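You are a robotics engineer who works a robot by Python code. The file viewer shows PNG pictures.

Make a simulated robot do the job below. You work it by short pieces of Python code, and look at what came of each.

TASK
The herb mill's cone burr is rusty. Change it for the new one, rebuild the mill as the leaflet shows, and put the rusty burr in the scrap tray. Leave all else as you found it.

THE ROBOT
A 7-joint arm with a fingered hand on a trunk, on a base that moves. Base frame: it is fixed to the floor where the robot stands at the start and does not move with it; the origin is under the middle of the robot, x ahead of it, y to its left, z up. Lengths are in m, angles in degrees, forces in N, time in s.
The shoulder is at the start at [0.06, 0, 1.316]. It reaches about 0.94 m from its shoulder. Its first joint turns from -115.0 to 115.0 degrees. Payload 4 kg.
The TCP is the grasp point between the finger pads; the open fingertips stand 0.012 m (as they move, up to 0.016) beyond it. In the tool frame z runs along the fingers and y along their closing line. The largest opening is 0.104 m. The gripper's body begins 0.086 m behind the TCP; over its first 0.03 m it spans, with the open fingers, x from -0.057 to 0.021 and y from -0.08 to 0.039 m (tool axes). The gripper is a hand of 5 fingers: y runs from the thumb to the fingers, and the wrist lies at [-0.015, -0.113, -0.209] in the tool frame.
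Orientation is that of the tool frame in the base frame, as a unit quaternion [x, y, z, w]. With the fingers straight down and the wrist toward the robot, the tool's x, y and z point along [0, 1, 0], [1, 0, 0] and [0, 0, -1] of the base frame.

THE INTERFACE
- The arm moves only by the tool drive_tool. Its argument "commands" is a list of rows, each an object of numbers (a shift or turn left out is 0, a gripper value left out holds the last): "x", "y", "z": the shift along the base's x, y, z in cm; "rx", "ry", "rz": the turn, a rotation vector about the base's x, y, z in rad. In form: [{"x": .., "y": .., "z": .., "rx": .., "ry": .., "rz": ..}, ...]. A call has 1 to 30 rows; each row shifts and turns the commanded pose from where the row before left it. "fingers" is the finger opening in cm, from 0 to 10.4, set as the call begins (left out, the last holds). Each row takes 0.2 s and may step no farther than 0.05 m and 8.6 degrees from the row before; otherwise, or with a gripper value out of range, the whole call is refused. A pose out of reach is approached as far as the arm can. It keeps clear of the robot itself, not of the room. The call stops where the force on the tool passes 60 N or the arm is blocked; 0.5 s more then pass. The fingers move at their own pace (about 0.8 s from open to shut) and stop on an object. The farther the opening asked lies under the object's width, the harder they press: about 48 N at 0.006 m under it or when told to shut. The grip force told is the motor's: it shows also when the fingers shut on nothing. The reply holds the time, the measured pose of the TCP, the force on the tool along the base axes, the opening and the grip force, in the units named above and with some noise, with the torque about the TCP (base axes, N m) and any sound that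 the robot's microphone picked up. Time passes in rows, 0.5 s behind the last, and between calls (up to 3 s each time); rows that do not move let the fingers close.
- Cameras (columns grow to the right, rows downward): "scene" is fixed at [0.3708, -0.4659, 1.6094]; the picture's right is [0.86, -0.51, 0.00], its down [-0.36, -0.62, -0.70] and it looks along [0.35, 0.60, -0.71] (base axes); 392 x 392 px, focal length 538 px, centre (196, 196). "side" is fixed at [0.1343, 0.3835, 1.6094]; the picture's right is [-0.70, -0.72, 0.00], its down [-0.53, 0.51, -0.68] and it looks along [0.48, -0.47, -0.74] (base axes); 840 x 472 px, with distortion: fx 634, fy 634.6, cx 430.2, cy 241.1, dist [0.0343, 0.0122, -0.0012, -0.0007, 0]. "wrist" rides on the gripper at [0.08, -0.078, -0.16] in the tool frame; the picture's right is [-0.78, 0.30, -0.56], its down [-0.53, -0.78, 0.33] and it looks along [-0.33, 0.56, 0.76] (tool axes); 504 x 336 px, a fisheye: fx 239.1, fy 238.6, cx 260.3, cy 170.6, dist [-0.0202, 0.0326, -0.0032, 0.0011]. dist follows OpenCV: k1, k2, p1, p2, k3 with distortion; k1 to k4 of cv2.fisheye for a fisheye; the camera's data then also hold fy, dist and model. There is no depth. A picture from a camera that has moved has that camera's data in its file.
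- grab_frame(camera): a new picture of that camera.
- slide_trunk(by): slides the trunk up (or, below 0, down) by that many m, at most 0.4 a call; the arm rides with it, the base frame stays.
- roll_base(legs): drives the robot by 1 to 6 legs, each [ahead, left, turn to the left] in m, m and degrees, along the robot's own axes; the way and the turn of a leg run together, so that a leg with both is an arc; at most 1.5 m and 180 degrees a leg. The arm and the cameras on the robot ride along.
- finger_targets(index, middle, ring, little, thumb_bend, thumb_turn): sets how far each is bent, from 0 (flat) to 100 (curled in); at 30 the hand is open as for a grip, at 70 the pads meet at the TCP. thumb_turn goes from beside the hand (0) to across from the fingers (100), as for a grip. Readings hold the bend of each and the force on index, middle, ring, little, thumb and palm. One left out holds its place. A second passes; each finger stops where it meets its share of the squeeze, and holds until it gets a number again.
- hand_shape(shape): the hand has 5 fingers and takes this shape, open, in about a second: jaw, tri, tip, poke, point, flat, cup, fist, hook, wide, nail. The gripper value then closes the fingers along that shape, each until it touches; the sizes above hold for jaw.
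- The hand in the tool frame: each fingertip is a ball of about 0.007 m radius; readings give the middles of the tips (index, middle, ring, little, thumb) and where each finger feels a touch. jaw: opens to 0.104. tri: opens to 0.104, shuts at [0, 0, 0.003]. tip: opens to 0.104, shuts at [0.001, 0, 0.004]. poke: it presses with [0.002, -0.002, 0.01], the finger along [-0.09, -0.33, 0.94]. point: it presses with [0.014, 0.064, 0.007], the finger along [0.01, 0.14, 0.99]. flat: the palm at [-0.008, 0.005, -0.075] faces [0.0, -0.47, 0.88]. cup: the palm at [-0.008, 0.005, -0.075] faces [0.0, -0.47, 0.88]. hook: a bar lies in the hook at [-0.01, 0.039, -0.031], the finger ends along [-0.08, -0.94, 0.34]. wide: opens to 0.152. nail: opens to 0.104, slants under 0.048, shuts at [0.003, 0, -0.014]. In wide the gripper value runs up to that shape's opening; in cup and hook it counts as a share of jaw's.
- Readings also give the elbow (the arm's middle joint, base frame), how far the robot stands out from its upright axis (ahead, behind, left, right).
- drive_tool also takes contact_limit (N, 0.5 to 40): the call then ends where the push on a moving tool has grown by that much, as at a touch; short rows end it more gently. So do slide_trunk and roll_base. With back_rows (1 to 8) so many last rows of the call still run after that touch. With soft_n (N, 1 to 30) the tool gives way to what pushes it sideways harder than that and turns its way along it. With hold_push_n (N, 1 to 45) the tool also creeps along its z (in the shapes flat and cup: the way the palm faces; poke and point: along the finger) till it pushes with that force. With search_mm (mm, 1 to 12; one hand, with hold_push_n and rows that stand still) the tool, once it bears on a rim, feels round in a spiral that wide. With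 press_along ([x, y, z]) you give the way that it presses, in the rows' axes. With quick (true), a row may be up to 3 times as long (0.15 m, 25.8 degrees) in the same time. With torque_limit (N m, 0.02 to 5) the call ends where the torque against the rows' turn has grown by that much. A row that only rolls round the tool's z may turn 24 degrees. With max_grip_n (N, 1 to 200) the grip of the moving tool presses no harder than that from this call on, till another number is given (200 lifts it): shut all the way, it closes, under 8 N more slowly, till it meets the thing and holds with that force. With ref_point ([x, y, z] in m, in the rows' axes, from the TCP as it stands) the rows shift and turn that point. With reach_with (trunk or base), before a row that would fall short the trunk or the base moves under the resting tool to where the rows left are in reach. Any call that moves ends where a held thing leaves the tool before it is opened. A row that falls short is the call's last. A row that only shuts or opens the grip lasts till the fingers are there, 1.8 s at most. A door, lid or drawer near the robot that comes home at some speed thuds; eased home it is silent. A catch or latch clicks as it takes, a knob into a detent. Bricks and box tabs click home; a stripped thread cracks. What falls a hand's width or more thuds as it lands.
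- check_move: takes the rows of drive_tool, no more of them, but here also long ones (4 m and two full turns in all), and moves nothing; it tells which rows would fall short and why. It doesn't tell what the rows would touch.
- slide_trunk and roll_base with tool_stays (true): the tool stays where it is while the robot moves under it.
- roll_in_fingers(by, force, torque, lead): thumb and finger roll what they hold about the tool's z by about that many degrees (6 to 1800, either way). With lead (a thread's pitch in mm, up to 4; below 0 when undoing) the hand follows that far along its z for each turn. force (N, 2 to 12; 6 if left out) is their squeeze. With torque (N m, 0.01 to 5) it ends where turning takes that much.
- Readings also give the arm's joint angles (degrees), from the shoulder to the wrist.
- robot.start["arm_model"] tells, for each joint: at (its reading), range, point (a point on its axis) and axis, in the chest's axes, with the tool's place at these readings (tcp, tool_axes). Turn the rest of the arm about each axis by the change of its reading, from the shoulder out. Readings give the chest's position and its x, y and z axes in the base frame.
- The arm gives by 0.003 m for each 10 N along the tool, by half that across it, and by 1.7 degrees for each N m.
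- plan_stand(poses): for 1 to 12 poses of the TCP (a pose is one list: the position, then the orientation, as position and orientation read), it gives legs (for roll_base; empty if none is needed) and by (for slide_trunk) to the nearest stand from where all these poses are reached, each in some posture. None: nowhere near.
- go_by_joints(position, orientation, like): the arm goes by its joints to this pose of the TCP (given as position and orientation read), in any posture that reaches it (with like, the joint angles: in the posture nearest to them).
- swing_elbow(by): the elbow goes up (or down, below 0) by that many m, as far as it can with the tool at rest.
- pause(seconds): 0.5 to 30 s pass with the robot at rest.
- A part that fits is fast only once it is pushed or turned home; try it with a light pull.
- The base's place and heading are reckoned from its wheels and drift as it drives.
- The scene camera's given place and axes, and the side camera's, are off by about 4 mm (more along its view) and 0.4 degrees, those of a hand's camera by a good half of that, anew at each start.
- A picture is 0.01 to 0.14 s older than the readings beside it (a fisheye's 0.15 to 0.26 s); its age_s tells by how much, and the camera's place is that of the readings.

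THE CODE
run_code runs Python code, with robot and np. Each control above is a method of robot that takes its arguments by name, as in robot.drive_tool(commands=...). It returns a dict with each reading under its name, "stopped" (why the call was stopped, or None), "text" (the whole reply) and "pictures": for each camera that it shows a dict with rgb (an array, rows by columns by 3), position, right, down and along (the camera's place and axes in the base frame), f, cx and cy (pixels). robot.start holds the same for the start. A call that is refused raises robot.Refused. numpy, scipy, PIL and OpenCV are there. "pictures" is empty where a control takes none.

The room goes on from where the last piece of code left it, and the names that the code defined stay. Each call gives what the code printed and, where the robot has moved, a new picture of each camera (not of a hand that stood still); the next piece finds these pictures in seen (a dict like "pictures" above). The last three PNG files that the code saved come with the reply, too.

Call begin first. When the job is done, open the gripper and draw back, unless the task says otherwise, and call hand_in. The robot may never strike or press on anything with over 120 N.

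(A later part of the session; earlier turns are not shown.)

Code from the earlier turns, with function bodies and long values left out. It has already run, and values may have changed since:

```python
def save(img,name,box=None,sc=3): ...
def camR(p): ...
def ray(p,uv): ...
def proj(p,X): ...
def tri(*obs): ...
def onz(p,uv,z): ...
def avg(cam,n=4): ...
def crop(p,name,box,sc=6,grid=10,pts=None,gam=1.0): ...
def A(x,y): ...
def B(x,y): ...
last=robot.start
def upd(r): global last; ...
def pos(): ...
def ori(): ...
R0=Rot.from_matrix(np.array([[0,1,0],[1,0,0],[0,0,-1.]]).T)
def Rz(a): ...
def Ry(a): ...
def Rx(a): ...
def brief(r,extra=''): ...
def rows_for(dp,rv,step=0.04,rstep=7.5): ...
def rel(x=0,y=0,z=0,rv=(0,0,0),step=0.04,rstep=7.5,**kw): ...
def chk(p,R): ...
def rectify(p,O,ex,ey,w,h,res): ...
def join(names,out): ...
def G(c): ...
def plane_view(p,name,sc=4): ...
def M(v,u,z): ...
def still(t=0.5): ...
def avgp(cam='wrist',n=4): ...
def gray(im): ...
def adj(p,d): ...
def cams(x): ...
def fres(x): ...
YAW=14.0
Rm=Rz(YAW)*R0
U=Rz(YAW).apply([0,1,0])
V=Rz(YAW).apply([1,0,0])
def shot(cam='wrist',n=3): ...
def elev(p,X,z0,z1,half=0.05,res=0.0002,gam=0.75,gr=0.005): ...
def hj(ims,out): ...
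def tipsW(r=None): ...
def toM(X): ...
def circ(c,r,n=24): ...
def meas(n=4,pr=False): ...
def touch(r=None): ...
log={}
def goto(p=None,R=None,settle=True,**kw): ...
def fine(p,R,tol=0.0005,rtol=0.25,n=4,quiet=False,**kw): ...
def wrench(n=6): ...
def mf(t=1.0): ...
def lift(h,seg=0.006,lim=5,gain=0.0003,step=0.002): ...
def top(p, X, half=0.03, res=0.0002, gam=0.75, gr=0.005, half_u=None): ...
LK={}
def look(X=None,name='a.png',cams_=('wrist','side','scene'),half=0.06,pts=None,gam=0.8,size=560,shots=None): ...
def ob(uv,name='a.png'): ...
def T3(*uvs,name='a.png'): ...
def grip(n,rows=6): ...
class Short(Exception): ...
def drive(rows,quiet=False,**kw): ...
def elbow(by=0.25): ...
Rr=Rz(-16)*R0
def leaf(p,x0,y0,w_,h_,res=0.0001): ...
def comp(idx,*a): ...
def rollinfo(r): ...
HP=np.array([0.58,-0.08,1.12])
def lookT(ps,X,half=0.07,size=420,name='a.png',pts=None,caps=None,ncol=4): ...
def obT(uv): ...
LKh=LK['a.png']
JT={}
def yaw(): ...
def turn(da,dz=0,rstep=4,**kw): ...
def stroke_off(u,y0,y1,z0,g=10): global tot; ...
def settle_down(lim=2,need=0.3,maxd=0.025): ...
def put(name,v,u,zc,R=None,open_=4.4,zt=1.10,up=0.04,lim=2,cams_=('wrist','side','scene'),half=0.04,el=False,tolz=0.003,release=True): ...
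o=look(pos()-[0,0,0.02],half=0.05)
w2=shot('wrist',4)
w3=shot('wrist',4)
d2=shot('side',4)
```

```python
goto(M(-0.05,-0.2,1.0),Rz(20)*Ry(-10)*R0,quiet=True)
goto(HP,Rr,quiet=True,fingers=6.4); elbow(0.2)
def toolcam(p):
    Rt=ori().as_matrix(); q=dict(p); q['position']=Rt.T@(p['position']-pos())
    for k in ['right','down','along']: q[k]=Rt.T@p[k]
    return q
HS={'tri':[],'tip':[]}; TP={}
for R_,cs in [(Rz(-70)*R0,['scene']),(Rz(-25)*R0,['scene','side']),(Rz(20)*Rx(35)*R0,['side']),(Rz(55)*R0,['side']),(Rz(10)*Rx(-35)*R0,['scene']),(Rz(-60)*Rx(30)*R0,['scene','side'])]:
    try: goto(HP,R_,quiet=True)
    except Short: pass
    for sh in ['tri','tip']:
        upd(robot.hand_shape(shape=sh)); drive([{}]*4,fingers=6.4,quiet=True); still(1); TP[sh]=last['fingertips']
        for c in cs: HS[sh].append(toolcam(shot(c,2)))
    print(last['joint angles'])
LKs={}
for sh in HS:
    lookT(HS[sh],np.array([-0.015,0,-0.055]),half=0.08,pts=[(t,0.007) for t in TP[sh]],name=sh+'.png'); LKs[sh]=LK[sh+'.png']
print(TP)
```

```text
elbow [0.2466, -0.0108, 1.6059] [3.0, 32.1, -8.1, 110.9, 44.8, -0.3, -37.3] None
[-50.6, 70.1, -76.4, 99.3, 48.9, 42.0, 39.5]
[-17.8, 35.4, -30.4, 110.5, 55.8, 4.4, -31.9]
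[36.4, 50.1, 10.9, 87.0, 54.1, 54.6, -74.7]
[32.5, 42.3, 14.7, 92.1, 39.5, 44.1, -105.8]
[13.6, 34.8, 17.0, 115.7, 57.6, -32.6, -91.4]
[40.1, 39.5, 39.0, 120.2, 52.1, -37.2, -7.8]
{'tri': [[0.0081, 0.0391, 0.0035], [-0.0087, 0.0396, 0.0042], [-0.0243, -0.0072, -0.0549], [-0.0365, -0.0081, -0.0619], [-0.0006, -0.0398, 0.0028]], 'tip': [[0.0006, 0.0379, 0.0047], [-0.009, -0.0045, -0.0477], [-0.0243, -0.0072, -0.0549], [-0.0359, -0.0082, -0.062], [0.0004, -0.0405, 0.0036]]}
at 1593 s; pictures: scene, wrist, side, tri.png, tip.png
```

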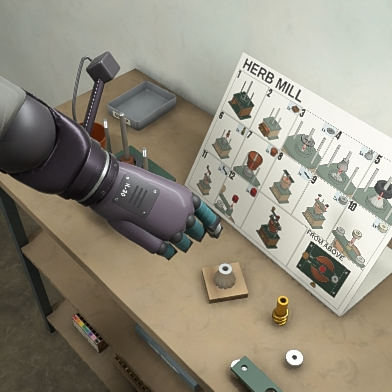

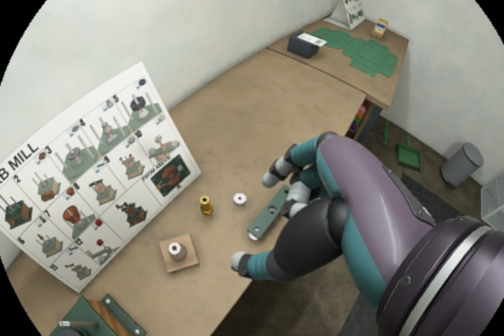

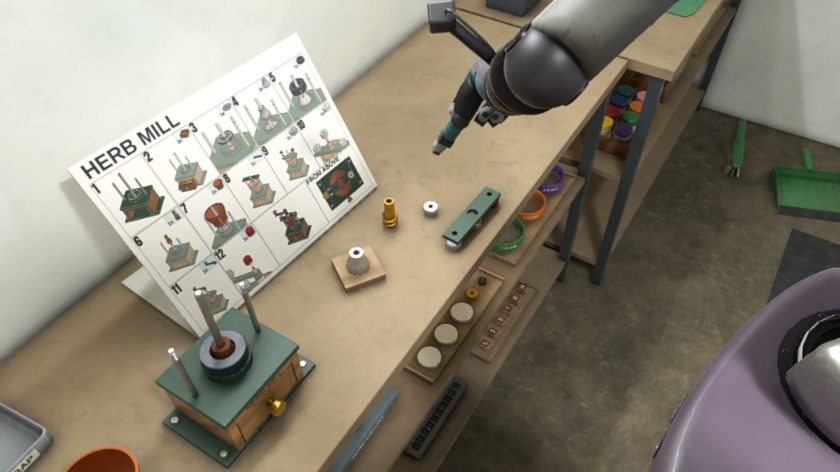

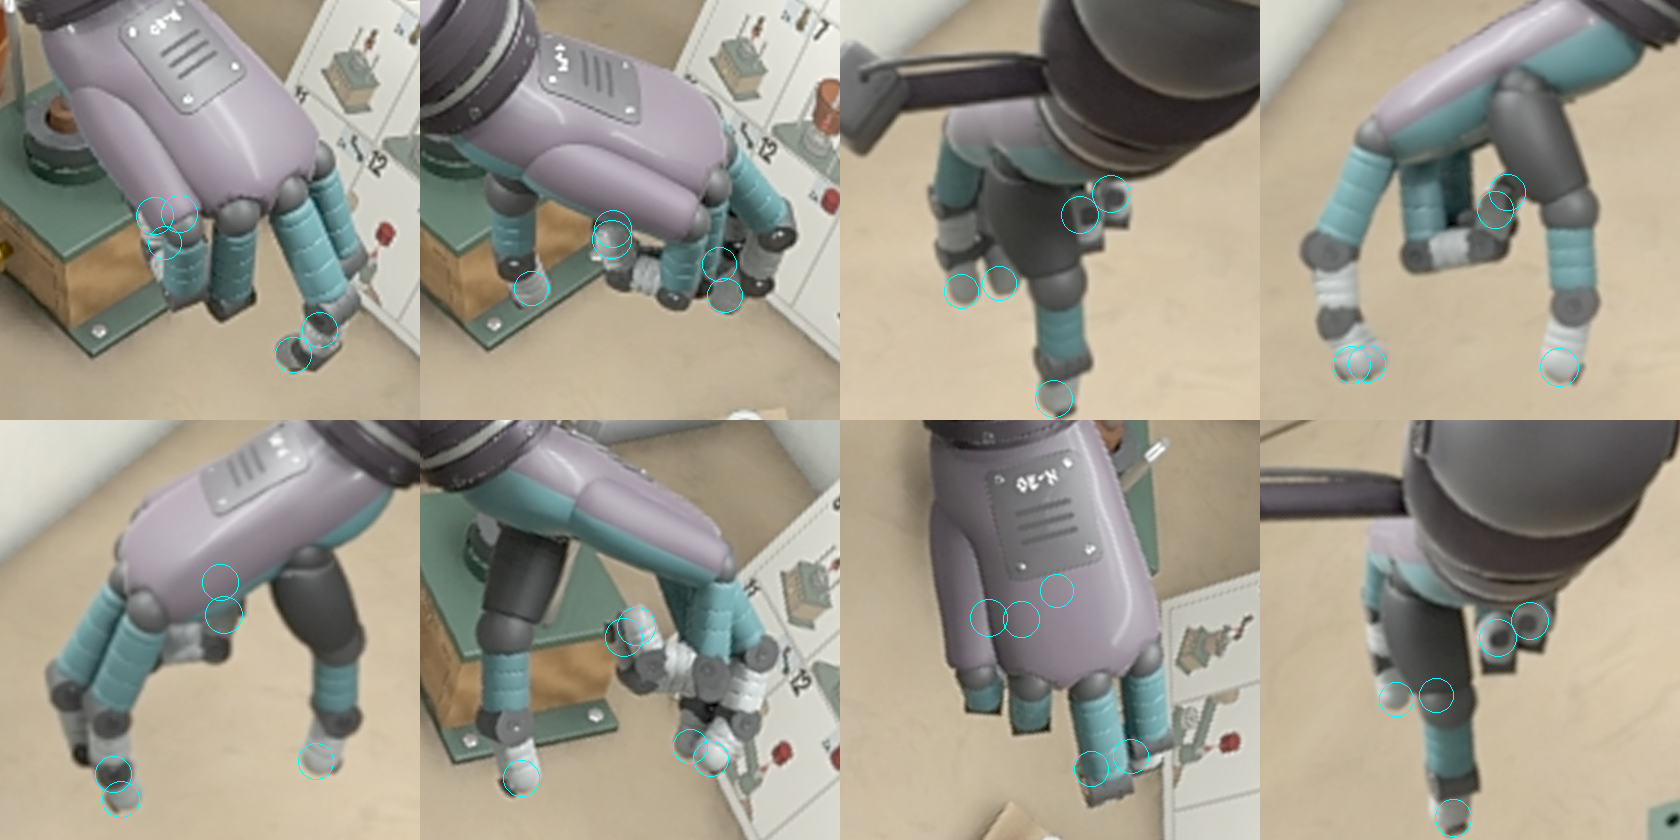

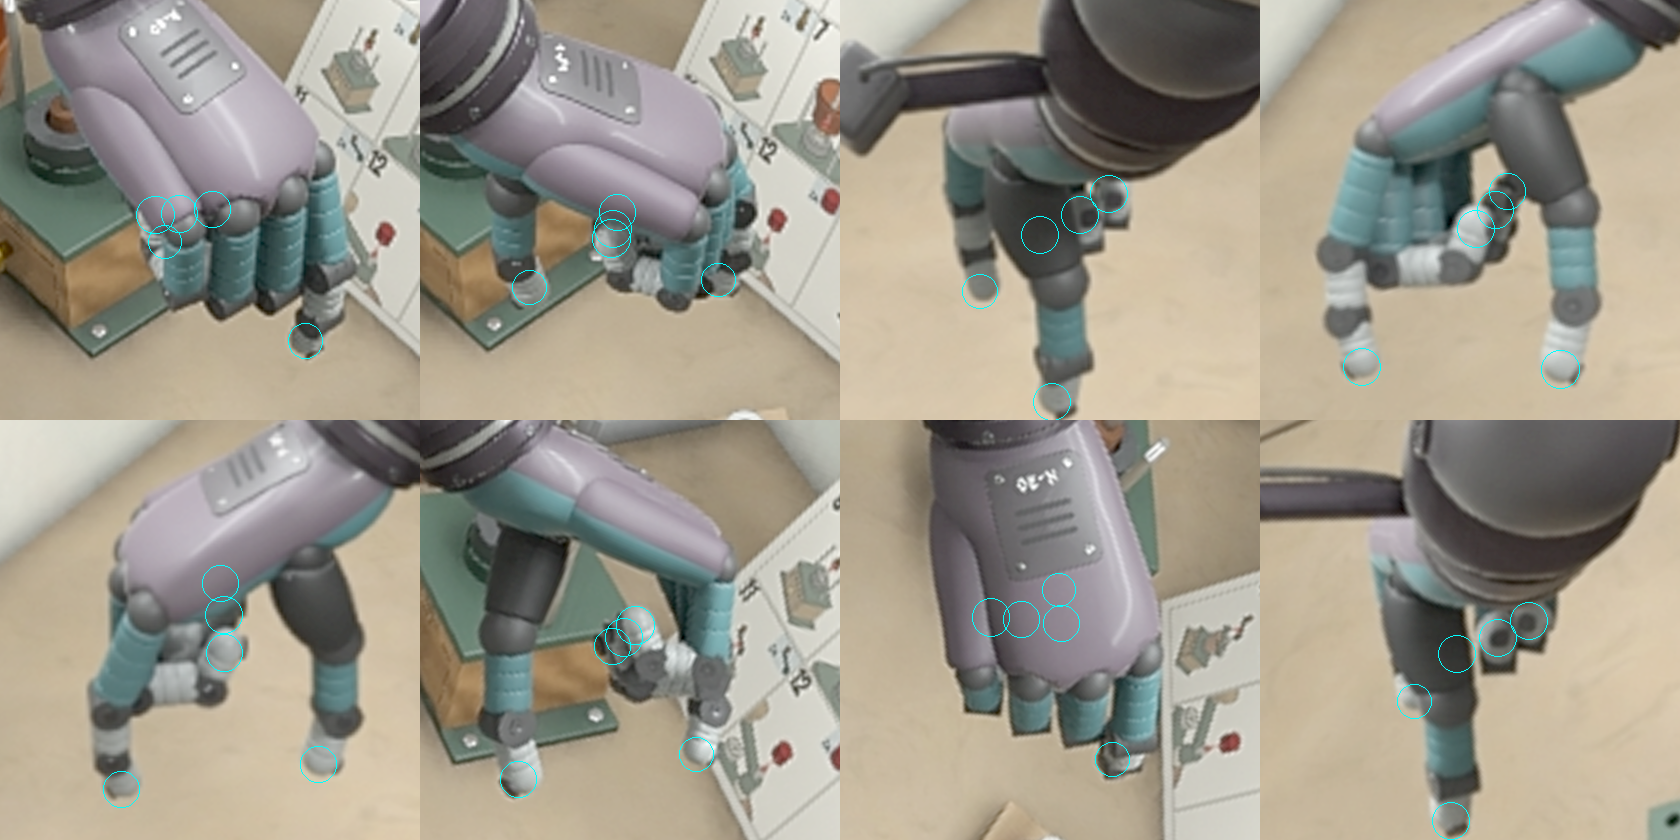

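```python
def triT(sh,v):
    global LKh
    LKh=LKs[sh]; X,e=tri(*[obT(q) for q in v]); return X,e
J2={'tri':{'iPIP':[(1322,250),(112,722)],'iDIP':[(1335,322),(115,775)],'mPIP':[(780,237),(762,655),(65,697),(332,310)],'mDIP':[(758,287),(745,725),(80,757)],
'tIP':[(1577,305),(510,727),(343,720),(1060,365),(1453,783)],'tMCP':[(1572,210),(503,635),(335,645),(1057,285),(1448,708)],'tCMC':[(1515,88),(305,555)],
'lPIP':[(675,298),(708,675),(983,706),(183,298)],'lDIP':[(620,277),(648,668)],'rDIP':[(1488,245),(213,650)],'rPIP':[(1420,255),(1031,725),(233,303)]},
'tip':{'iPIP':[(1338,252),(110,715),(335,277)],'iDIP':[(1348,320),(113,762),(712,712)],'mPIP':[(1382,270),(1085,735),(280,303)],'mDIP':[(1458,265),(210,692)]}}
JJ={}
for sh in J2:
    JJ[sh]={}
    for k,v in J2[sh].items(): JJ[sh][k],e=triT(sh,v); print(sh,k,JJ[sh][k],e)
def seg(a,b,ra,rb,n=None):
    a=np.array(a,float);b=np.array(b,float); n=n or max(2,int(np.linalg.norm(b-a)/0.003))
    return [(a+(b-a)*t,ra+(rb-ra)*t) for t in np.linspace(0,1,n)]
def hand(sh,gap):
    j=dict(JT); j.update(JJ['tri']); j.update(JJ[sh]); dy=(gap-0.064)/2; Y=np.array([0,1.,0]); S_=[]; L=[]
    def add(l,s): S_.extend(s); L.extend([l]*len(s))
    tp=np.array(TP[sh])
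    i_=[j['iMCP'],j['iPIP']+0.6*dy*Y,j['iDIP']+0.85*dy*Y,tp[0]+dy*Y]
    m_=[j['mMCP'],j['mPIP']+0.5*dy*Y,j['mDIP']+0.8*dy*Y,tp[1]+dy*Y] if sh=='tri' else [j['mMCP'],j['mPIP'],j['mDIP'],tp[1]]
    for nm,c in [('index',i_),('middle',m_),('ring',[j['rMCP'],j['rPIP'],j['rDIP'],tp[2]]),('little',[j['lMCP'],j['lPIP'],j['lDIP'],tp[3]])]:
        k=0.9 if nm=='little' else 1
        add(nm,seg(c[0],c[1],.0095*k,.009*k)+seg(c[1],c[2],.009*k,.008*k)+seg(c[2],c[3],.008*k,.007*k))
    t_=[j['tCMC'],j['tMCP']-0.3*dy*Y,j['tIP']-0.7*dy*Y,tp[4]-dy*Y]; mid=0.6*t_[0]+0.4*t_[1]-[0.003,0,0]
    add('thumb',seg(t_[0],mid,.011,.016)+seg(mid,t_[1],.016,.011)+seg(t_[1],t_[2],.0105,.0095)+seg(t_[2],t_[3],.0095,.0075))
    for f in np.linspace(0,1,9):
        xk=0.011-0.057*f; xw=0.002-0.034*f
        add('palm',seg([xw,-0.055,-0.1225],[0.011-0.055*f,-0.015,-0.1015],.0145,.013)+seg([0.011-0.055*f,-0.015,-0.1015],[xk,0.024-0.012*f**3,-0.085],.013,.0115))
    add('wrist',seg([-0.015,-0.072,-0.150],[-0.015,-0.113,-0.209],.036,.04))
    add('cam',[(np.array([0.085,-0.085,-0.17]),0.025)])
    return np.array([s[0] for s in S_]),np.array([s[1] for s in S_]),np.array(L)
P_,r_,L_=hand('tri',0.064)
lookT(HS['tri'],np.array([-0.015,0,-0.055]),half=0.08,pts=list(zip(P_,r_))[::3],name='a.png')
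```

```text
tri iPIP [ 0.0203  0.0445 -0.0413] [0.0019, 0.0019]
tri iDIP [ 0.015   0.0425 -0.0136] [0.0007, 0.0007]
tri mPIP [-0.0113  0.0585 -0.036 ] [0.0028, 0.0026, 0.0024, 0.0026]
tri mDIP [-0.0116  0.0527 -0.0063] [0.002, 0.0029, 0.0017]
tri tIP [ 0.0004 -0.0467 -0.019 ] [0.0012, 0.0029, 0.0031, 0.0006, 0.0007]
tri tMCP [ 0.0016 -0.0453 -0.0544] [0.0008, 0.0001, 0.0007, 0.001, 0.0008]
tri tCMC [ 0.0128 -0.0283 -0.1008] [0.0018, 0.0018]
tri lPIP [-0.0471  0.0161 -0.0419] [0.0022, 0.0011, 0.0018, 0.001]
tri lDIP [-0.0417 -0.0057 -0.047 ] [0.0002, 0.0002]
tri rDIP [-0.0232 -0.0035 -0.0408] [0.0012, 0.0012]
tri rPIP [-0.0314  0.0275 -0.0368] [0.0012, 0.0013, 0.0003]
tip iPIP [ 0.0065  0.0446 -0.037 ] [0.0023, 0.0025, 0.0025]
tip iDIP [ 0.0019  0.0432 -0.0122] [0.001, 0.0026, 0.0022]
tip mPIP [-0.0131  0.036  -0.0307] [0.0013, 0.0019, 0.002]
tip mDIP [-0.0045  0.0016 -0.034 ] [0.0005, 0.0005]
at 1593 s; pictures: a.png
```

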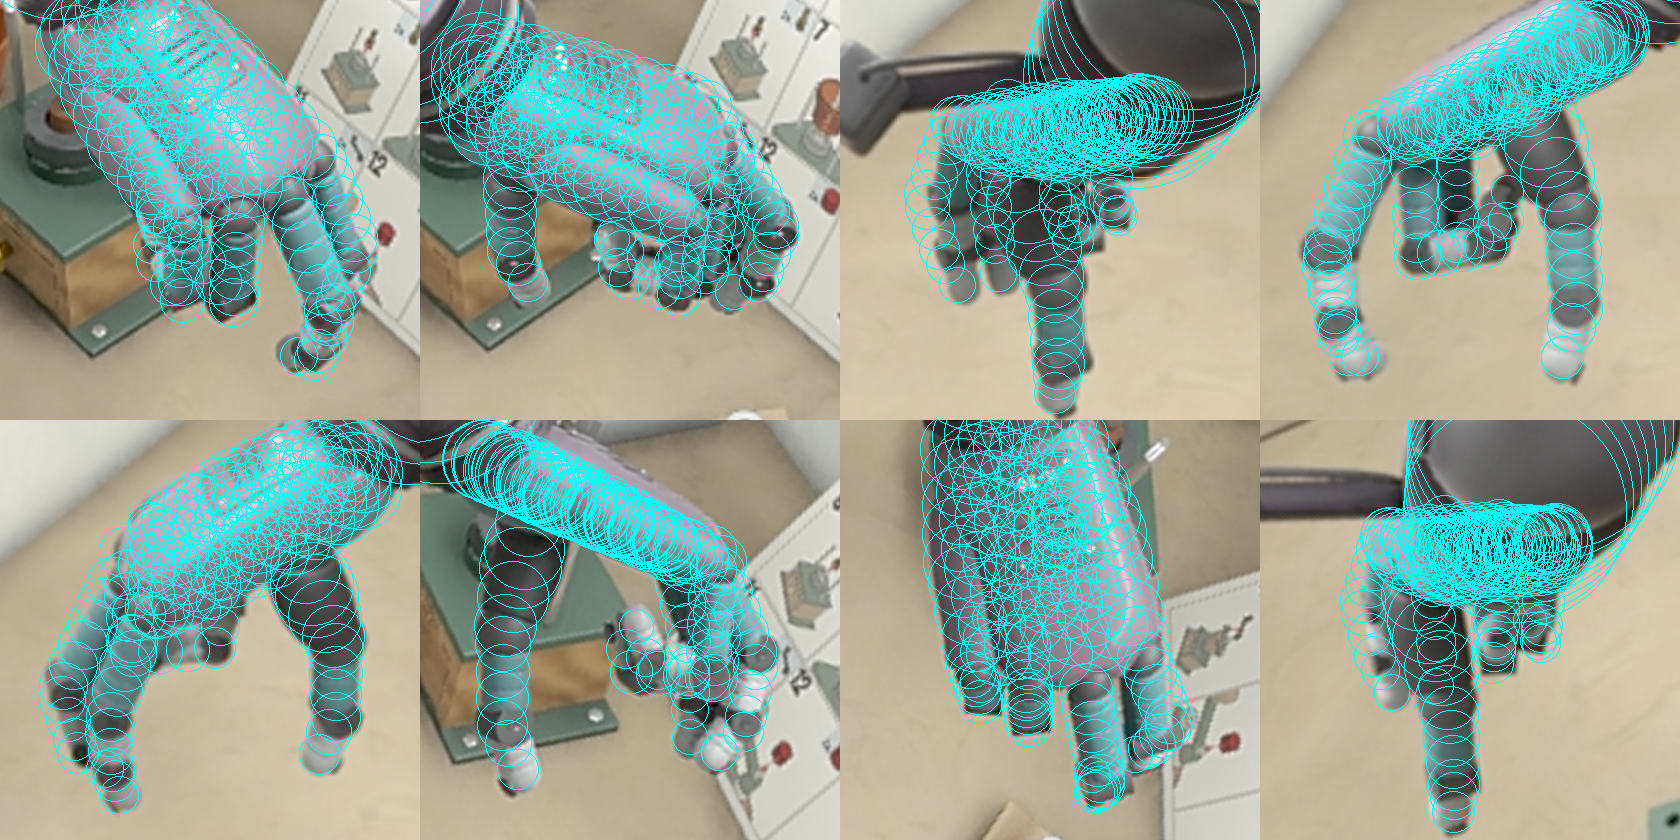

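```python
JJ['tri']['iPIP']=np.array([0.0105,0.049,-0.037]); JJ['tri']['iDIP']=np.array([0.009,0.045,-0.013])
JJ['tri']['mDIP']=np.array([-0.0098,0.0515,-0.007]); JJ['tri']['mPIP']=np.array([-0.011,0.0595,-0.036])
def RT(psi,th,ph=0): return Rz(YAW+psi)*Ry(ph)*Rx(th)*R0
def clear(Hd,R,pinch,pt=(0,0,0.0035),full=False):
    P_,r_,L_=Hd; X=toM(R.apply(P_-np.array(pt))+pinch); out={}
    for nm,u0,rr,zt in [('shaft',0,.0047,1.0325),('postL',.0572,.004,.990),('postR',-.0572,.004,.990)]:
        d=np.sqrt(X[:,0]**2+(X[:,1]-u0)**2+np.maximum(X[:,2]-(zt-rr),0)**2)-rr-r_; i=d.argmin(); out[nm]=(round(d[i]*1000,1),L_[i])
    q=np.maximum(np.stack([abs(X[:,0])-.056,abs(X[:,1])-.069,X[:,2]-.8845],1),0); d=np.linalg.norm(q,axis=1)-r_; i=d.argmin(); out['top']=(round(d[i]*1000,1),L_[i])
    return out if full else min(v[0] for v in out.values())
for sh in ['tri','tip']:
    Hd=hand(sh,0.066); res_=[]
    for off in [0,0.006,0.012]:
        res_=[]
        for psi in range(-130,131,3):
            for th in range(0,64,2):
                R=RT(psi,th); h=Rz(YAW+psi).apply([0,1,0])
                res_.append((clear(Hd,R,M(0,0,0.908)-off*h),psi,th))
        res_.sort(reverse=True); shown=[]
        for c,psi,th in res_:
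            if all(abs(psi-a)>15 or abs(th-b)>10 for a,b in shown):
                shown.append((psi,th)); h=Rz(YAW+psi).apply([0,1,0]); print(sh,off,psi,th,c,{k:(float(v[0]),str(v[1])) for k,v in clear(Hd,RT(psi,th),M(0,0,0.908)-off*h,full=True).items()})
                if len(shown)>=4: break
```

```text
tri 0 32 20 3.5 {'shaft': (6.2, 'palm'), 'postL': (31.1, 'index'), 'postR': (3.5, 'palm'), 'top': (12.9, 'middle')}
tri 0 89 58 2.7 {'shaft': (28.6, 'thumb'), 'postL': (2.7, 'index'), 'postR': (3.2, 'thumb'), 'top': (2.8, 'little')}
tri 0 -91 58 2.7 {'shaft': (28.6, 'thumb'), 'postL': (3.2, 'thumb'), 'postR': (2.7, 'index'), 'top': (2.8, 'little')}
tri 0 20 56 1.2 {'shaft': (28.6, 'thumb'), 'postL': (42.3, 'index'), 'postR': (1.2, 'thumb'), 'top': (1.8, 'little')}
tri 0.006 89 60 5.7 {'shaft': (28.4, 'index'), 'postL': (5.7, 'index'), 'postR': (5.9, 'thumb'), 'top': (6.1, 'little')}
tri 0.006 -91 60 5.7 {'shaft': (28.4, 'index'), 'postL': (5.9, 'thumb'), 'postR': (5.7, 'index'), 'top': (6.1, 'little')}
tri 0.006 32 16 5.2 {'shaft': (5.5, 'palm'), 'postL': (36.7, 'index'), 'postR': (5.2, 'thumb'), 'top': (13.4, 'middle')}
tri 0.006 89 48 4.5 {'shaft': (28.4, 'index'), 'postL': (4.5, 'index'), 'postR': (5.7, 'thumb'), 'top': (9.6, 'middle')}
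tri 0.012 89 60 8.3 {'shaft': (29.2, 'index'), 'postL': (8.3, 'index'), 'postR': (8.8, 'thumb'), 'top': (8.6, 'middle')}
tri 0.012 -91 60 8.3 {'shaft': (29.2, 'index'), 'postL': (8.8, 'thumb'), 'postR': (8.3, 'index'), 'top': (8.6, 'middle')}
tri 0.012 89 48 7.6 {'shaft': (28.9, 'index'), 'postL': (7.6, 'index'), 'postR': (8.8, 'thumb'), 'top': (9.6, 'middle')}
tri 0.012 -91 48 7.6 {'shaft': (28.9, 'index'), 'postL': (8.8, 'thumb'), 'postR': (7.6, 'index'), 'top': (9.6, 'middle')}
tip 0 92 56 3.6 {'shaft': (21.0, 'middle'), 'postL': (4.1, 'index'), 'postR': (3.6, 'thumb'), 'top': (4.2, 'little')}
tip 0 -88 56 3.6 {'shaft': (21.0, 'middle'), 'postL': (3.6, 'thumb'), 'postR': (4.1, 'index'), 'top': (4.2, 'little')}
tip 0 32 20 3.5 {'shaft': (4.4, 'middle'), 'postL': (37.3, 'index'), 'postR': (3.5, 'palm'), 'top': (15.6, 'index')}
tip 0 92 44 3.2 {'shaft': (16.6, 'middle'), 'postL': (3.2, 'index'), 'postR': (3.2, 'thumb'), 'top': (16.1, 'index')}
tip 0.006 92 58 6.0 {'shaft': (27.5, 'index'), 'postL': (6.8, 'index'), 'postR': (6.0, 'thumb'), 'top': (6.9, 'little')}
tip 0.006 -88 58 6.0 {'shaft': (27.5, 'index'), 'postL': (6.0, 'thumb'), 'postR': (6.8, 'index'), 'top': (6.9, 'little')}
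tip 0.006 92 46 5.9 {'shaft': (23.4, 'middle'), 'postL': (6.3, 'index'), 'postR': (5.9, 'thumb'), 'top': (16.1, 'index')}
tip 0.006 -88 46 5.9 {'shaft': (23.4, 'middle'), 'postL': (5.9, 'thumb'), 'postR': (6.3, 'index'), 'top': (16.1, 'index')}
tip 0.012 92 58 9.2 {'shaft': (28.6, 'index'), 'postL': (9.2, 'index'), 'postR': (9.3, 'thumb'), 'top': (10.1, 'ring')}
tip 0.012 92 46 9.2 {'shaft': (28.7, 'index'), 'postL': (9.2, 'index'), 'postR': (9.3, 'thumb'), 'top': (16.1, 'index')}
tip 0.012 -88 58 9.2 {'shaft': (28.6, 'index'), 'postL': (9.3, 'thumb'), 'postR': (9.2, 'index'), 'top': (10.1, 'ring')}
tip 0.012 -88 46 9.2 {'shaft': (28.7, 'index'), 'postL': (9.3, 'thumb'), 'postR': (9.2, 'index'), 'top': (16.1, 'index')}
at 1593 s; pictures: none, as the robot has not moved
```

```python
def show(Hd,R,p): return {k:(float(v[0]),str(v[1])) for k,v in clear(Hd,R,p,full=True).items()}
for gap,z in [(0.07,0.909),(0.054,0.909),(0.036,0.921),(0.016,0.921)]:
    Hd=hand('tri',gap)
    for psi,th in [(26,18),(29,18),(32,16),(32,18),(32,20),(35,18)]: print(gap,psi,th,show(Hd,RT(psi,th),M(0,0,z)))
Rg=RT(31,18)
upd(robot.hand_shape(shape='tri')); drive([{}]*4,fingers=7.0,quiet=True)
goto(M(-0.08,-0.2,1.12),Rm,quiet=True); elbow(0.1)
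goto(M(-0.03,-0.05,1.09),Rg,quiet=True); print(last['joint angles'],last['elbow'])
PT=np.array([0,0,0.0035])
def tcp_for(pinch,R): return np.array(pinch)-R.apply(PT)
chk(tcp_for(M(0,0,0.909),Rg),Rg)
```

```text
0.07 26 18 {'shaft': (2.9, 'palm'), 'postL': (35.9, 'index'), 'postR': (1.8, 'palm'), 'top': (14.1, 'middle')}
0.07 29 18 {'shaft': (2.9, 'palm'), 'postL': (33.7, 'index'), 'postR': (3.3, 'palm'), 'top': (14.1, 'middle')}
0.07 32 16 {'shaft': (-0.5, 'palm'), 'postL': (31.4, 'index'), 'postR': (5.7, 'palm'), 'top': (14.4, 'middle')}
0.07 32 18 {'shaft': (2.9, 'palm'), 'postL': (31.5, 'index'), 'postR': (4.8, 'palm'), 'top': (14.1, 'middle')}
0.07 32 20 {'shaft': (6.2, 'palm'), 'postL': (31.6, 'index'), 'postR': (4.3, 'palm'), 'top': (13.9, 'middle')}
0.07 35 18 {'shaft': (2.9, 'palm'), 'postL': (29.2, 'index'), 'postR': (6.3, 'thumb'), 'top': (14.1, 'middle')}
0.054 26 18 {'shaft': (2.9, 'palm'), 'postL': (33.6, 'index'), 'postR': (1.8, 'palm'), 'top': (14.1, 'middle')}
0.054 29 18 {'shaft': (2.9, 'palm'), 'postL': (31.8, 'index'), 'postR': (3.3, 'palm'), 'top': (14.1, 'middle')}
0.054 32 16 {'shaft': (-0.5, 'palm'), 'postL': (29.9, 'index'), 'postR': (5.7, 'palm'), 'top': (14.4, 'middle')}
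0.054 32 18 {'shaft': (2.9, 'palm'), 'postL': (30.0, 'index'), 'postR': (4.8, 'palm'), 'top': (14.1, 'middle')}
0.054 32 20 {'shaft': (6.2, 'palm'), 'postL': (30.1, 'index'), 'postR': (4.3, 'palm'), 'top': (13.9, 'middle')}
0.054 35 18 {'shaft': (2.9, 'palm'), 'postL': (28.2, 'index'), 'postR': (6.3, 'thumb'), 'top': (14.1, 'middle')}
0.036 26 18 {'shaft': (2.9, 'palm'), 'postL': (32.7, 'index'), 'postR': (7.0, 'little'), 'top': (26.1, 'middle')}
0.036 29 18 {'shaft': (2.9, 'palm'), 'postL': (31.4, 'index'), 'postR': (9.9, 'little'), 'top': (26.1, 'middle')}
0.036 32 16 {'shaft': (-0.5, 'palm'), 'postL': (30.1, 'index'), 'postR': (12.4, 'little'), 'top': (26.4, 'middle')}
0.036 32 18 {'shaft': (2.9, 'palm'), 'postL': (30.1, 'index'), 'postR': (12.2, 'thumb'), 'top': (26.1, 'middle')}
0.036 32 20 {'shaft': (6.2, 'palm'), 'postL': (30.2, 'index'), 'postR': (9.5, 'thumb'), 'top': (25.9, 'middle')}
0.036 35 18 {'shaft': (2.9, 'palm'), 'postL': (28.9, 'index'), 'postR': (10.4, 'thumb'), 'top': (26.1, 'middle')}
0.016 26 18 {'shaft': (2.9, 'palm'), 'postL': (33.8, 'index'), 'postR': (7.0, 'little'), 'top': (26.1, 'middle')}
0.016 29 18 {'shaft': (2.9, 'palm'), 'postL': (33.2, 'index'), 'postR': (9.9, 'little'), 'top': (26.1, 'middle')}
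0.016 32 16 {'shaft': (-0.5, 'palm'), 'postL': (32.3, 'index'), 'postR': (12.4, 'little'), 'top': (26.4, 'middle')}
0.016 32 18 {'shaft': (2.9, 'palm'), 'postL': (32.5, 'index'), 'postR': (12.0, 'thumb'), 'top': (26.1, 'middle')}
0.016 32 20 {'shaft': (3.6, 'thumb'), 'postL': (32.6, 'index'), 'postR': (9.2, 'thumb'), 'top': (25.9, 'middle')}
0.016 35 18 {'shaft': (2.9, 'palm'), 'postL': (31.8, 'index'), 'postR': (10.3, 'thumb'), 'top': (26.1, 'middle')}
elbow [0.2629, -0.0197, 1.5979] [5.6, 35.5, 7.7, 103.9, 44.9, 6.3, -57.8] None
[5.3, 53.1, 19.8, 82.1, 39.9, 32.1, -66.8] [0.341, -0.0247, 1.5234]
every row is in reach
fingertips at the last pose, as now bent (base frame): [[0.665, 0.297, 0.911], [0.677, 0.285, 0.905], [0.666, 0.226, 0.957], [0.675, 0.216, 0.959], [0.611, 0.231, 0.908]]
at 1604 s; pictures: scene, wrist, side
```

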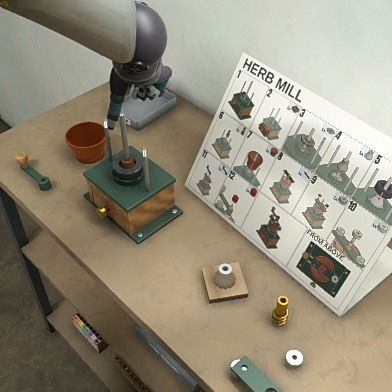

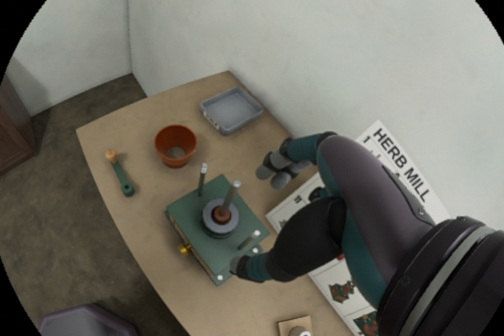

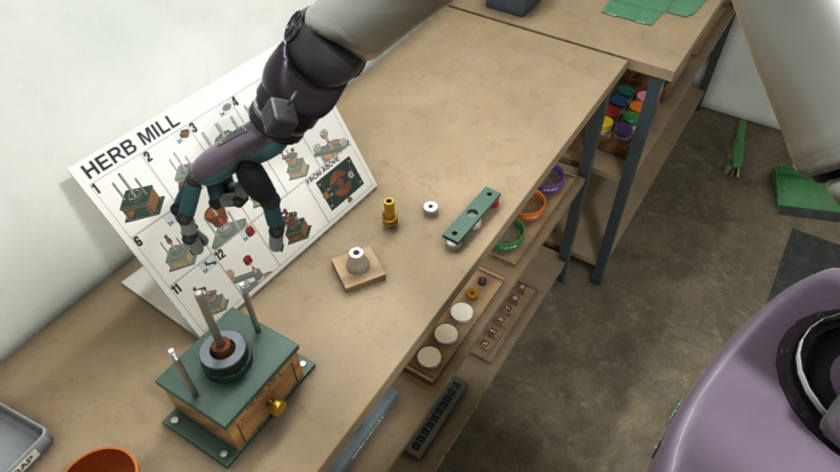

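```python
Rg=RT(33,20)
def down_to(pinch,R,lim=2,seg=0.03,step=0.004,nf=3):
    p=tcp_for(pinch,R)
    while pos()[2]-p[2]>0.003:
        q=p.copy(); q[2]=max(p[2],pos()[2]-seg)
        r=goto(q,R,step=step,contact_limit=lim,quiet=True)
        if r['stopped']:
            F=mf(); print('stopped',F,last['finger forces'],touch())
            if np.linalg.norm(F)>0.8: return False
    fine(p,R,n=nf,contact_limit=lim); return True
goto(tcp_for(M(0,0,1.06),Rg),Rg,quiet=True)
fine(tcp_for(M(0,0,1.05),Rg),Rg,n=2)
ok=down_to(M(0,0,0.935),Rg)
o=look(M(0,-0.02,0.98),half=0.085)
```

```text
fine M [ 0.0005 -0.0014  1.0517] err [-0.  -0.4 -1.6] ang 0.21 it1 F[0.2, -0.8, 0.5]
fine M [ 0.0006 -0.0007  0.9383] err [-0.1  0.3  0. ] ang 0.18 it1 F[0.2, -0.1, 0.6]
at 1631 s; pictures: scene, wrist, side, a.png
```

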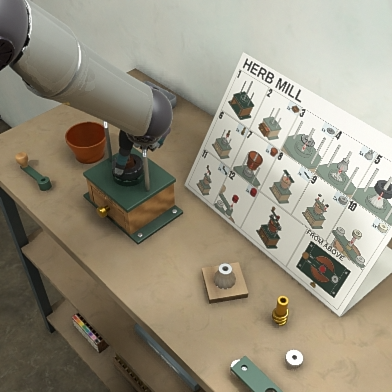

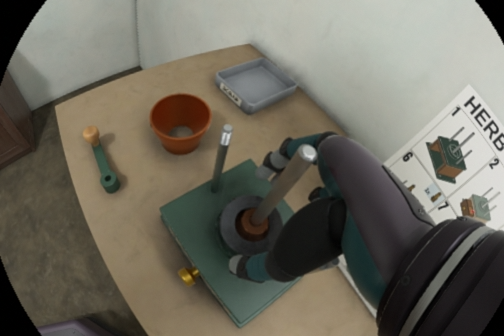

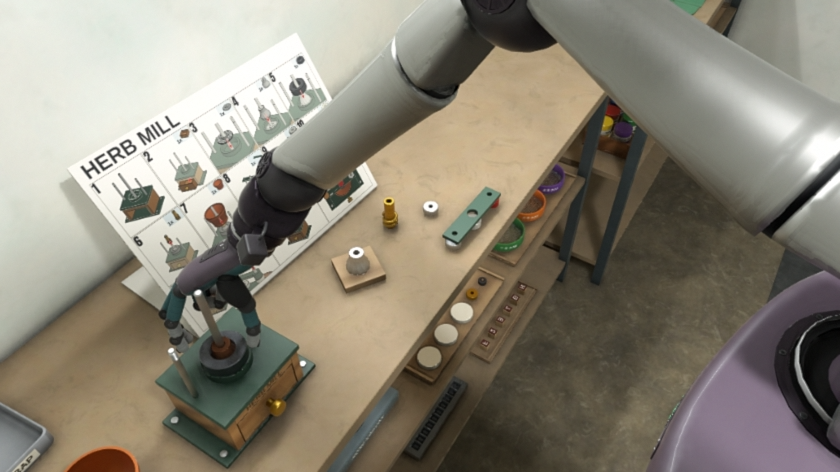

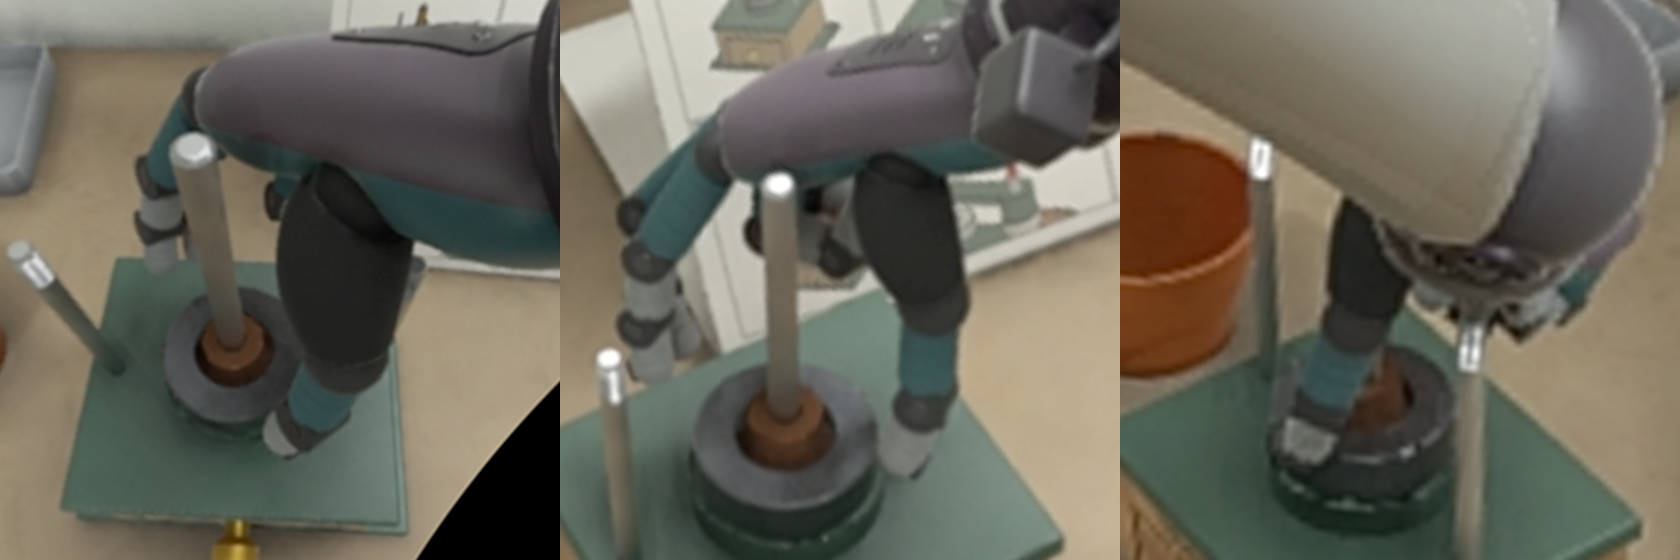

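```python
ok=down_to(M(0,0,0.9095),Rg,seg=0.013,step=0.002,nf=4); print(ok,mf(),last['finger forces'])
if ok:
    grip(12)
    log['ring_pick']=(pos(),ori(),last['fingertips'],touch())
    lift(0.006,seg=0.002,step=0.001); print(touch())
o=look(M(0,0,0.92),half=0.06)
```

```text
fine M [-0.0007  0.0008  0.9117] err [-1.7  1.4 -1.1] ang 0.44 it3 F[-0.3, -0.1, 0.7]
True [-0.11 -0.07  0.21] [0.0, 0.0, 0.0, 0.1, 0.0, 0.0]
t1652.2 p[0.6413, 0.2631, 0.9112] ypr[46.8 -0.  19.6] F[1.9, 1.9, -0.7] T[0.07, -0.05, 0.01] gap 0.0512 g11.8 ff[6.7, 6.7, 0.1, 0.1, 10.4, 0.0]  
touch: [[0.0074, 0.0268, 0.003], [-0.0087, 0.0291, 0.0074], -, -, [-0.0014, -0.0308, 0.0035]] [[0.009, 0.0302, 0.0034], [-0.0087, 0.0325, 0.0036], [-0.0001, -0.0354, 0.0031]] meanF [1.9  1.48 0.08] M [0.0004 0.0013 0.9112]
[0.0024 0.0005 0.9146] [ 0.02 -0.13 -1.76] [6.3, 5.5, 0.1, 0.0, 11.9, 0.0] 0.0497 []
[0.0009 0.0011 0.9162] [ 0.03 -0.2  -1.68] [6.4, 5.4, 0.1, 0.1, 11.9, 0.0] 0.0497 []
touch: [[0.0077, 0.0247, 0.0044], [-0.0071, 0.0267, 0.0044], -, -, [-0.0005, -0.0315, 0.0032]]
at 1657 s; pictures: scene, wrist, side, a.png
```

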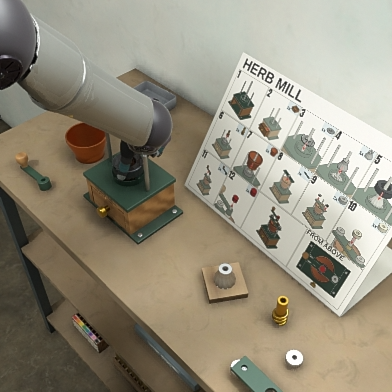

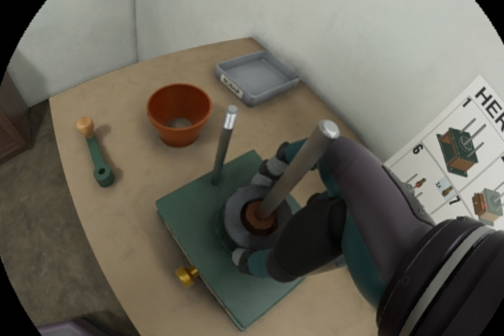

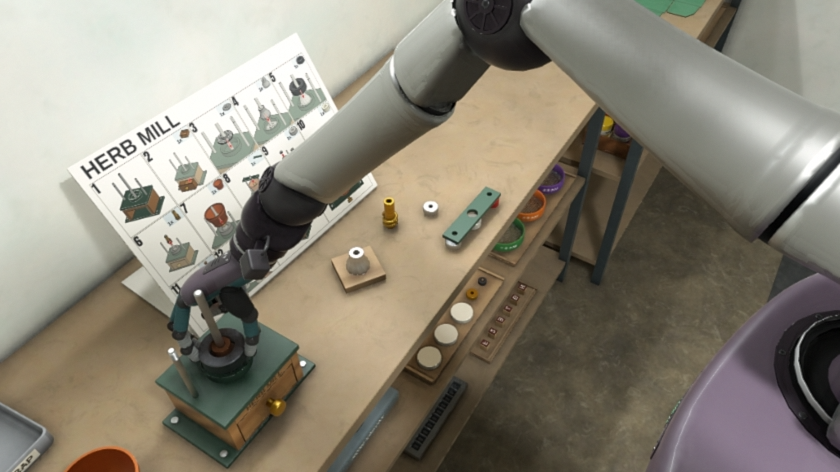

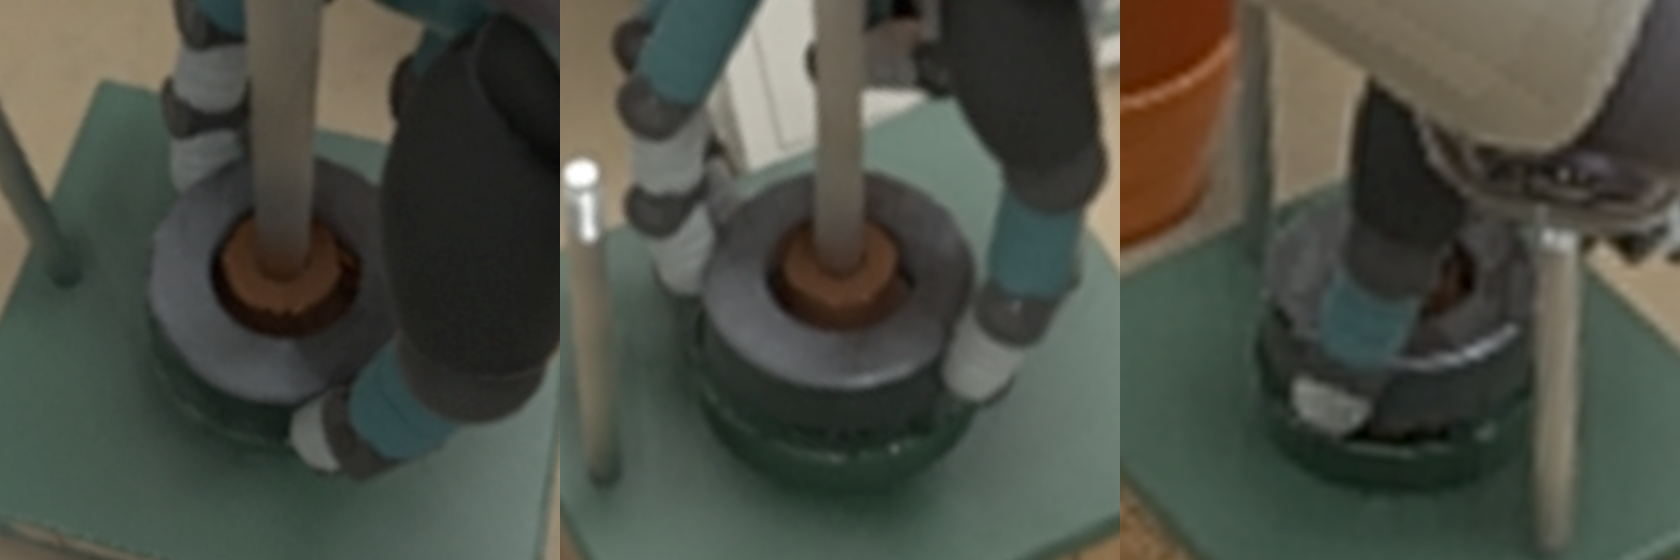

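```python
ok=lift(0.15,seg=0.02,step=0.004,lim=3); print(touch())
still(1); o=look(pos()-[0,0,0.0],half=0.05,name='c.png')
log['ring_hold']=(pos(),ori(),last['fingertips'],touch(),o)
Rgt=RT(0,20)
if ok: print(put('ring',-0.095,-0.18,0.8153,R=Rgt,zt=1.07,open_=7.4,half=0.06,tolz=0.008,release=False))
print(wrench(6),last['finger forces'])
o=look(half=0.06)
```

```text
[0.0013 0.0027 0.9367] [-0.1   0.09 -1.45] [6.4, 5.4, 0.0, 0.0, 11.9, 0.0] 0.0497 []
[0.0004 0.0002 0.9571] [-0.16  0.26 -1.8 ] [6.4, 5.5, 0.0, 0.0, 11.8, 0.0] 0.0497 []
[0.     0.0012 0.9764] [ 0.13 -0.06 -1.62] [6.6, 5.3, 0.0, 0.0, 11.7, 0.0] 0.0497 []
[0.0018 0.0018 0.9966] [ 0.06  0.02 -1.52] [6.4, 5.4, 0.0, 0.0, 11.9, 0.0] 0.0498 []
[-0.0006  0.0013  1.0159] [ 0.12  0.04 -1.81] [6.4, 5.0, 0.0, 0.0, 11.9, 0.0] 0.0498 []
[0.0018 0.0017 1.0368] [ 0.21 -0.02 -1.51] [7.3, 4.8, 0.0, 0.0, 11.8, 0.0] 0.0502 []
[0.0006 0.0012 1.0559] [-0.24  0.47 -1.96] [7.3, 4.9, 0.1, 0.1, 12.0, 0.0] 0.0502 []
[-0.0005  0.0004  1.0656] [ 0.1   0.1  -1.49] [7.3, 5.1, 0.1, 0.0, 12.1, 0.1] 0.0502 []
touch: [[0.0079, 0.0245, 0.0035], [-0.0069, 0.0268, 0.0041], -, -, [0.0002, -0.0318, 0.003]]
touch: [[0.0083, 0.0251, 0.0038], [-0.0061, 0.0265, 0.0031], -, -, [0.0003, -0.0313, 0.0029]] [42.7, 98.4, 47.7, 83.9, 35.8, -8.1, -95.1]
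t1692.2 p[0.5959, 0.0645, 0.818] ypr[14.  -0.4 19.9] F[-0.4, 0.8, -1.8] T[0.01, -0.03, 0.0] gap 0.0502 g12.0 ff[6.9, 5.3, 0.0, 0.0, 11.8, 0.0] STOP:stopped in row 8: the force on the tool changed by as much as was asked; the commanded pose now lies on the row's line, as far along as the tool got 
meanF [-0.2  -0.04 -1.48] [-0.0916 -0.1803  0.8182]
  meanF [ 0.24  0.16 -0.86] [-0.0931 -0.1801  0.8172]
  meanF [ 1.51 -0.14  1.61] [-0.0934 -0.1797  0.8167]
not released
False
(array([1.1833, 0.1   , 2.0167]), array([-0.045 ,  0.04  ,  0.0017])) [7.4, 5.8, 0.0, 0.0, 11.3, 0.1]
at 1701 s; pictures: scene, wrist, side, c.png, a.png
```

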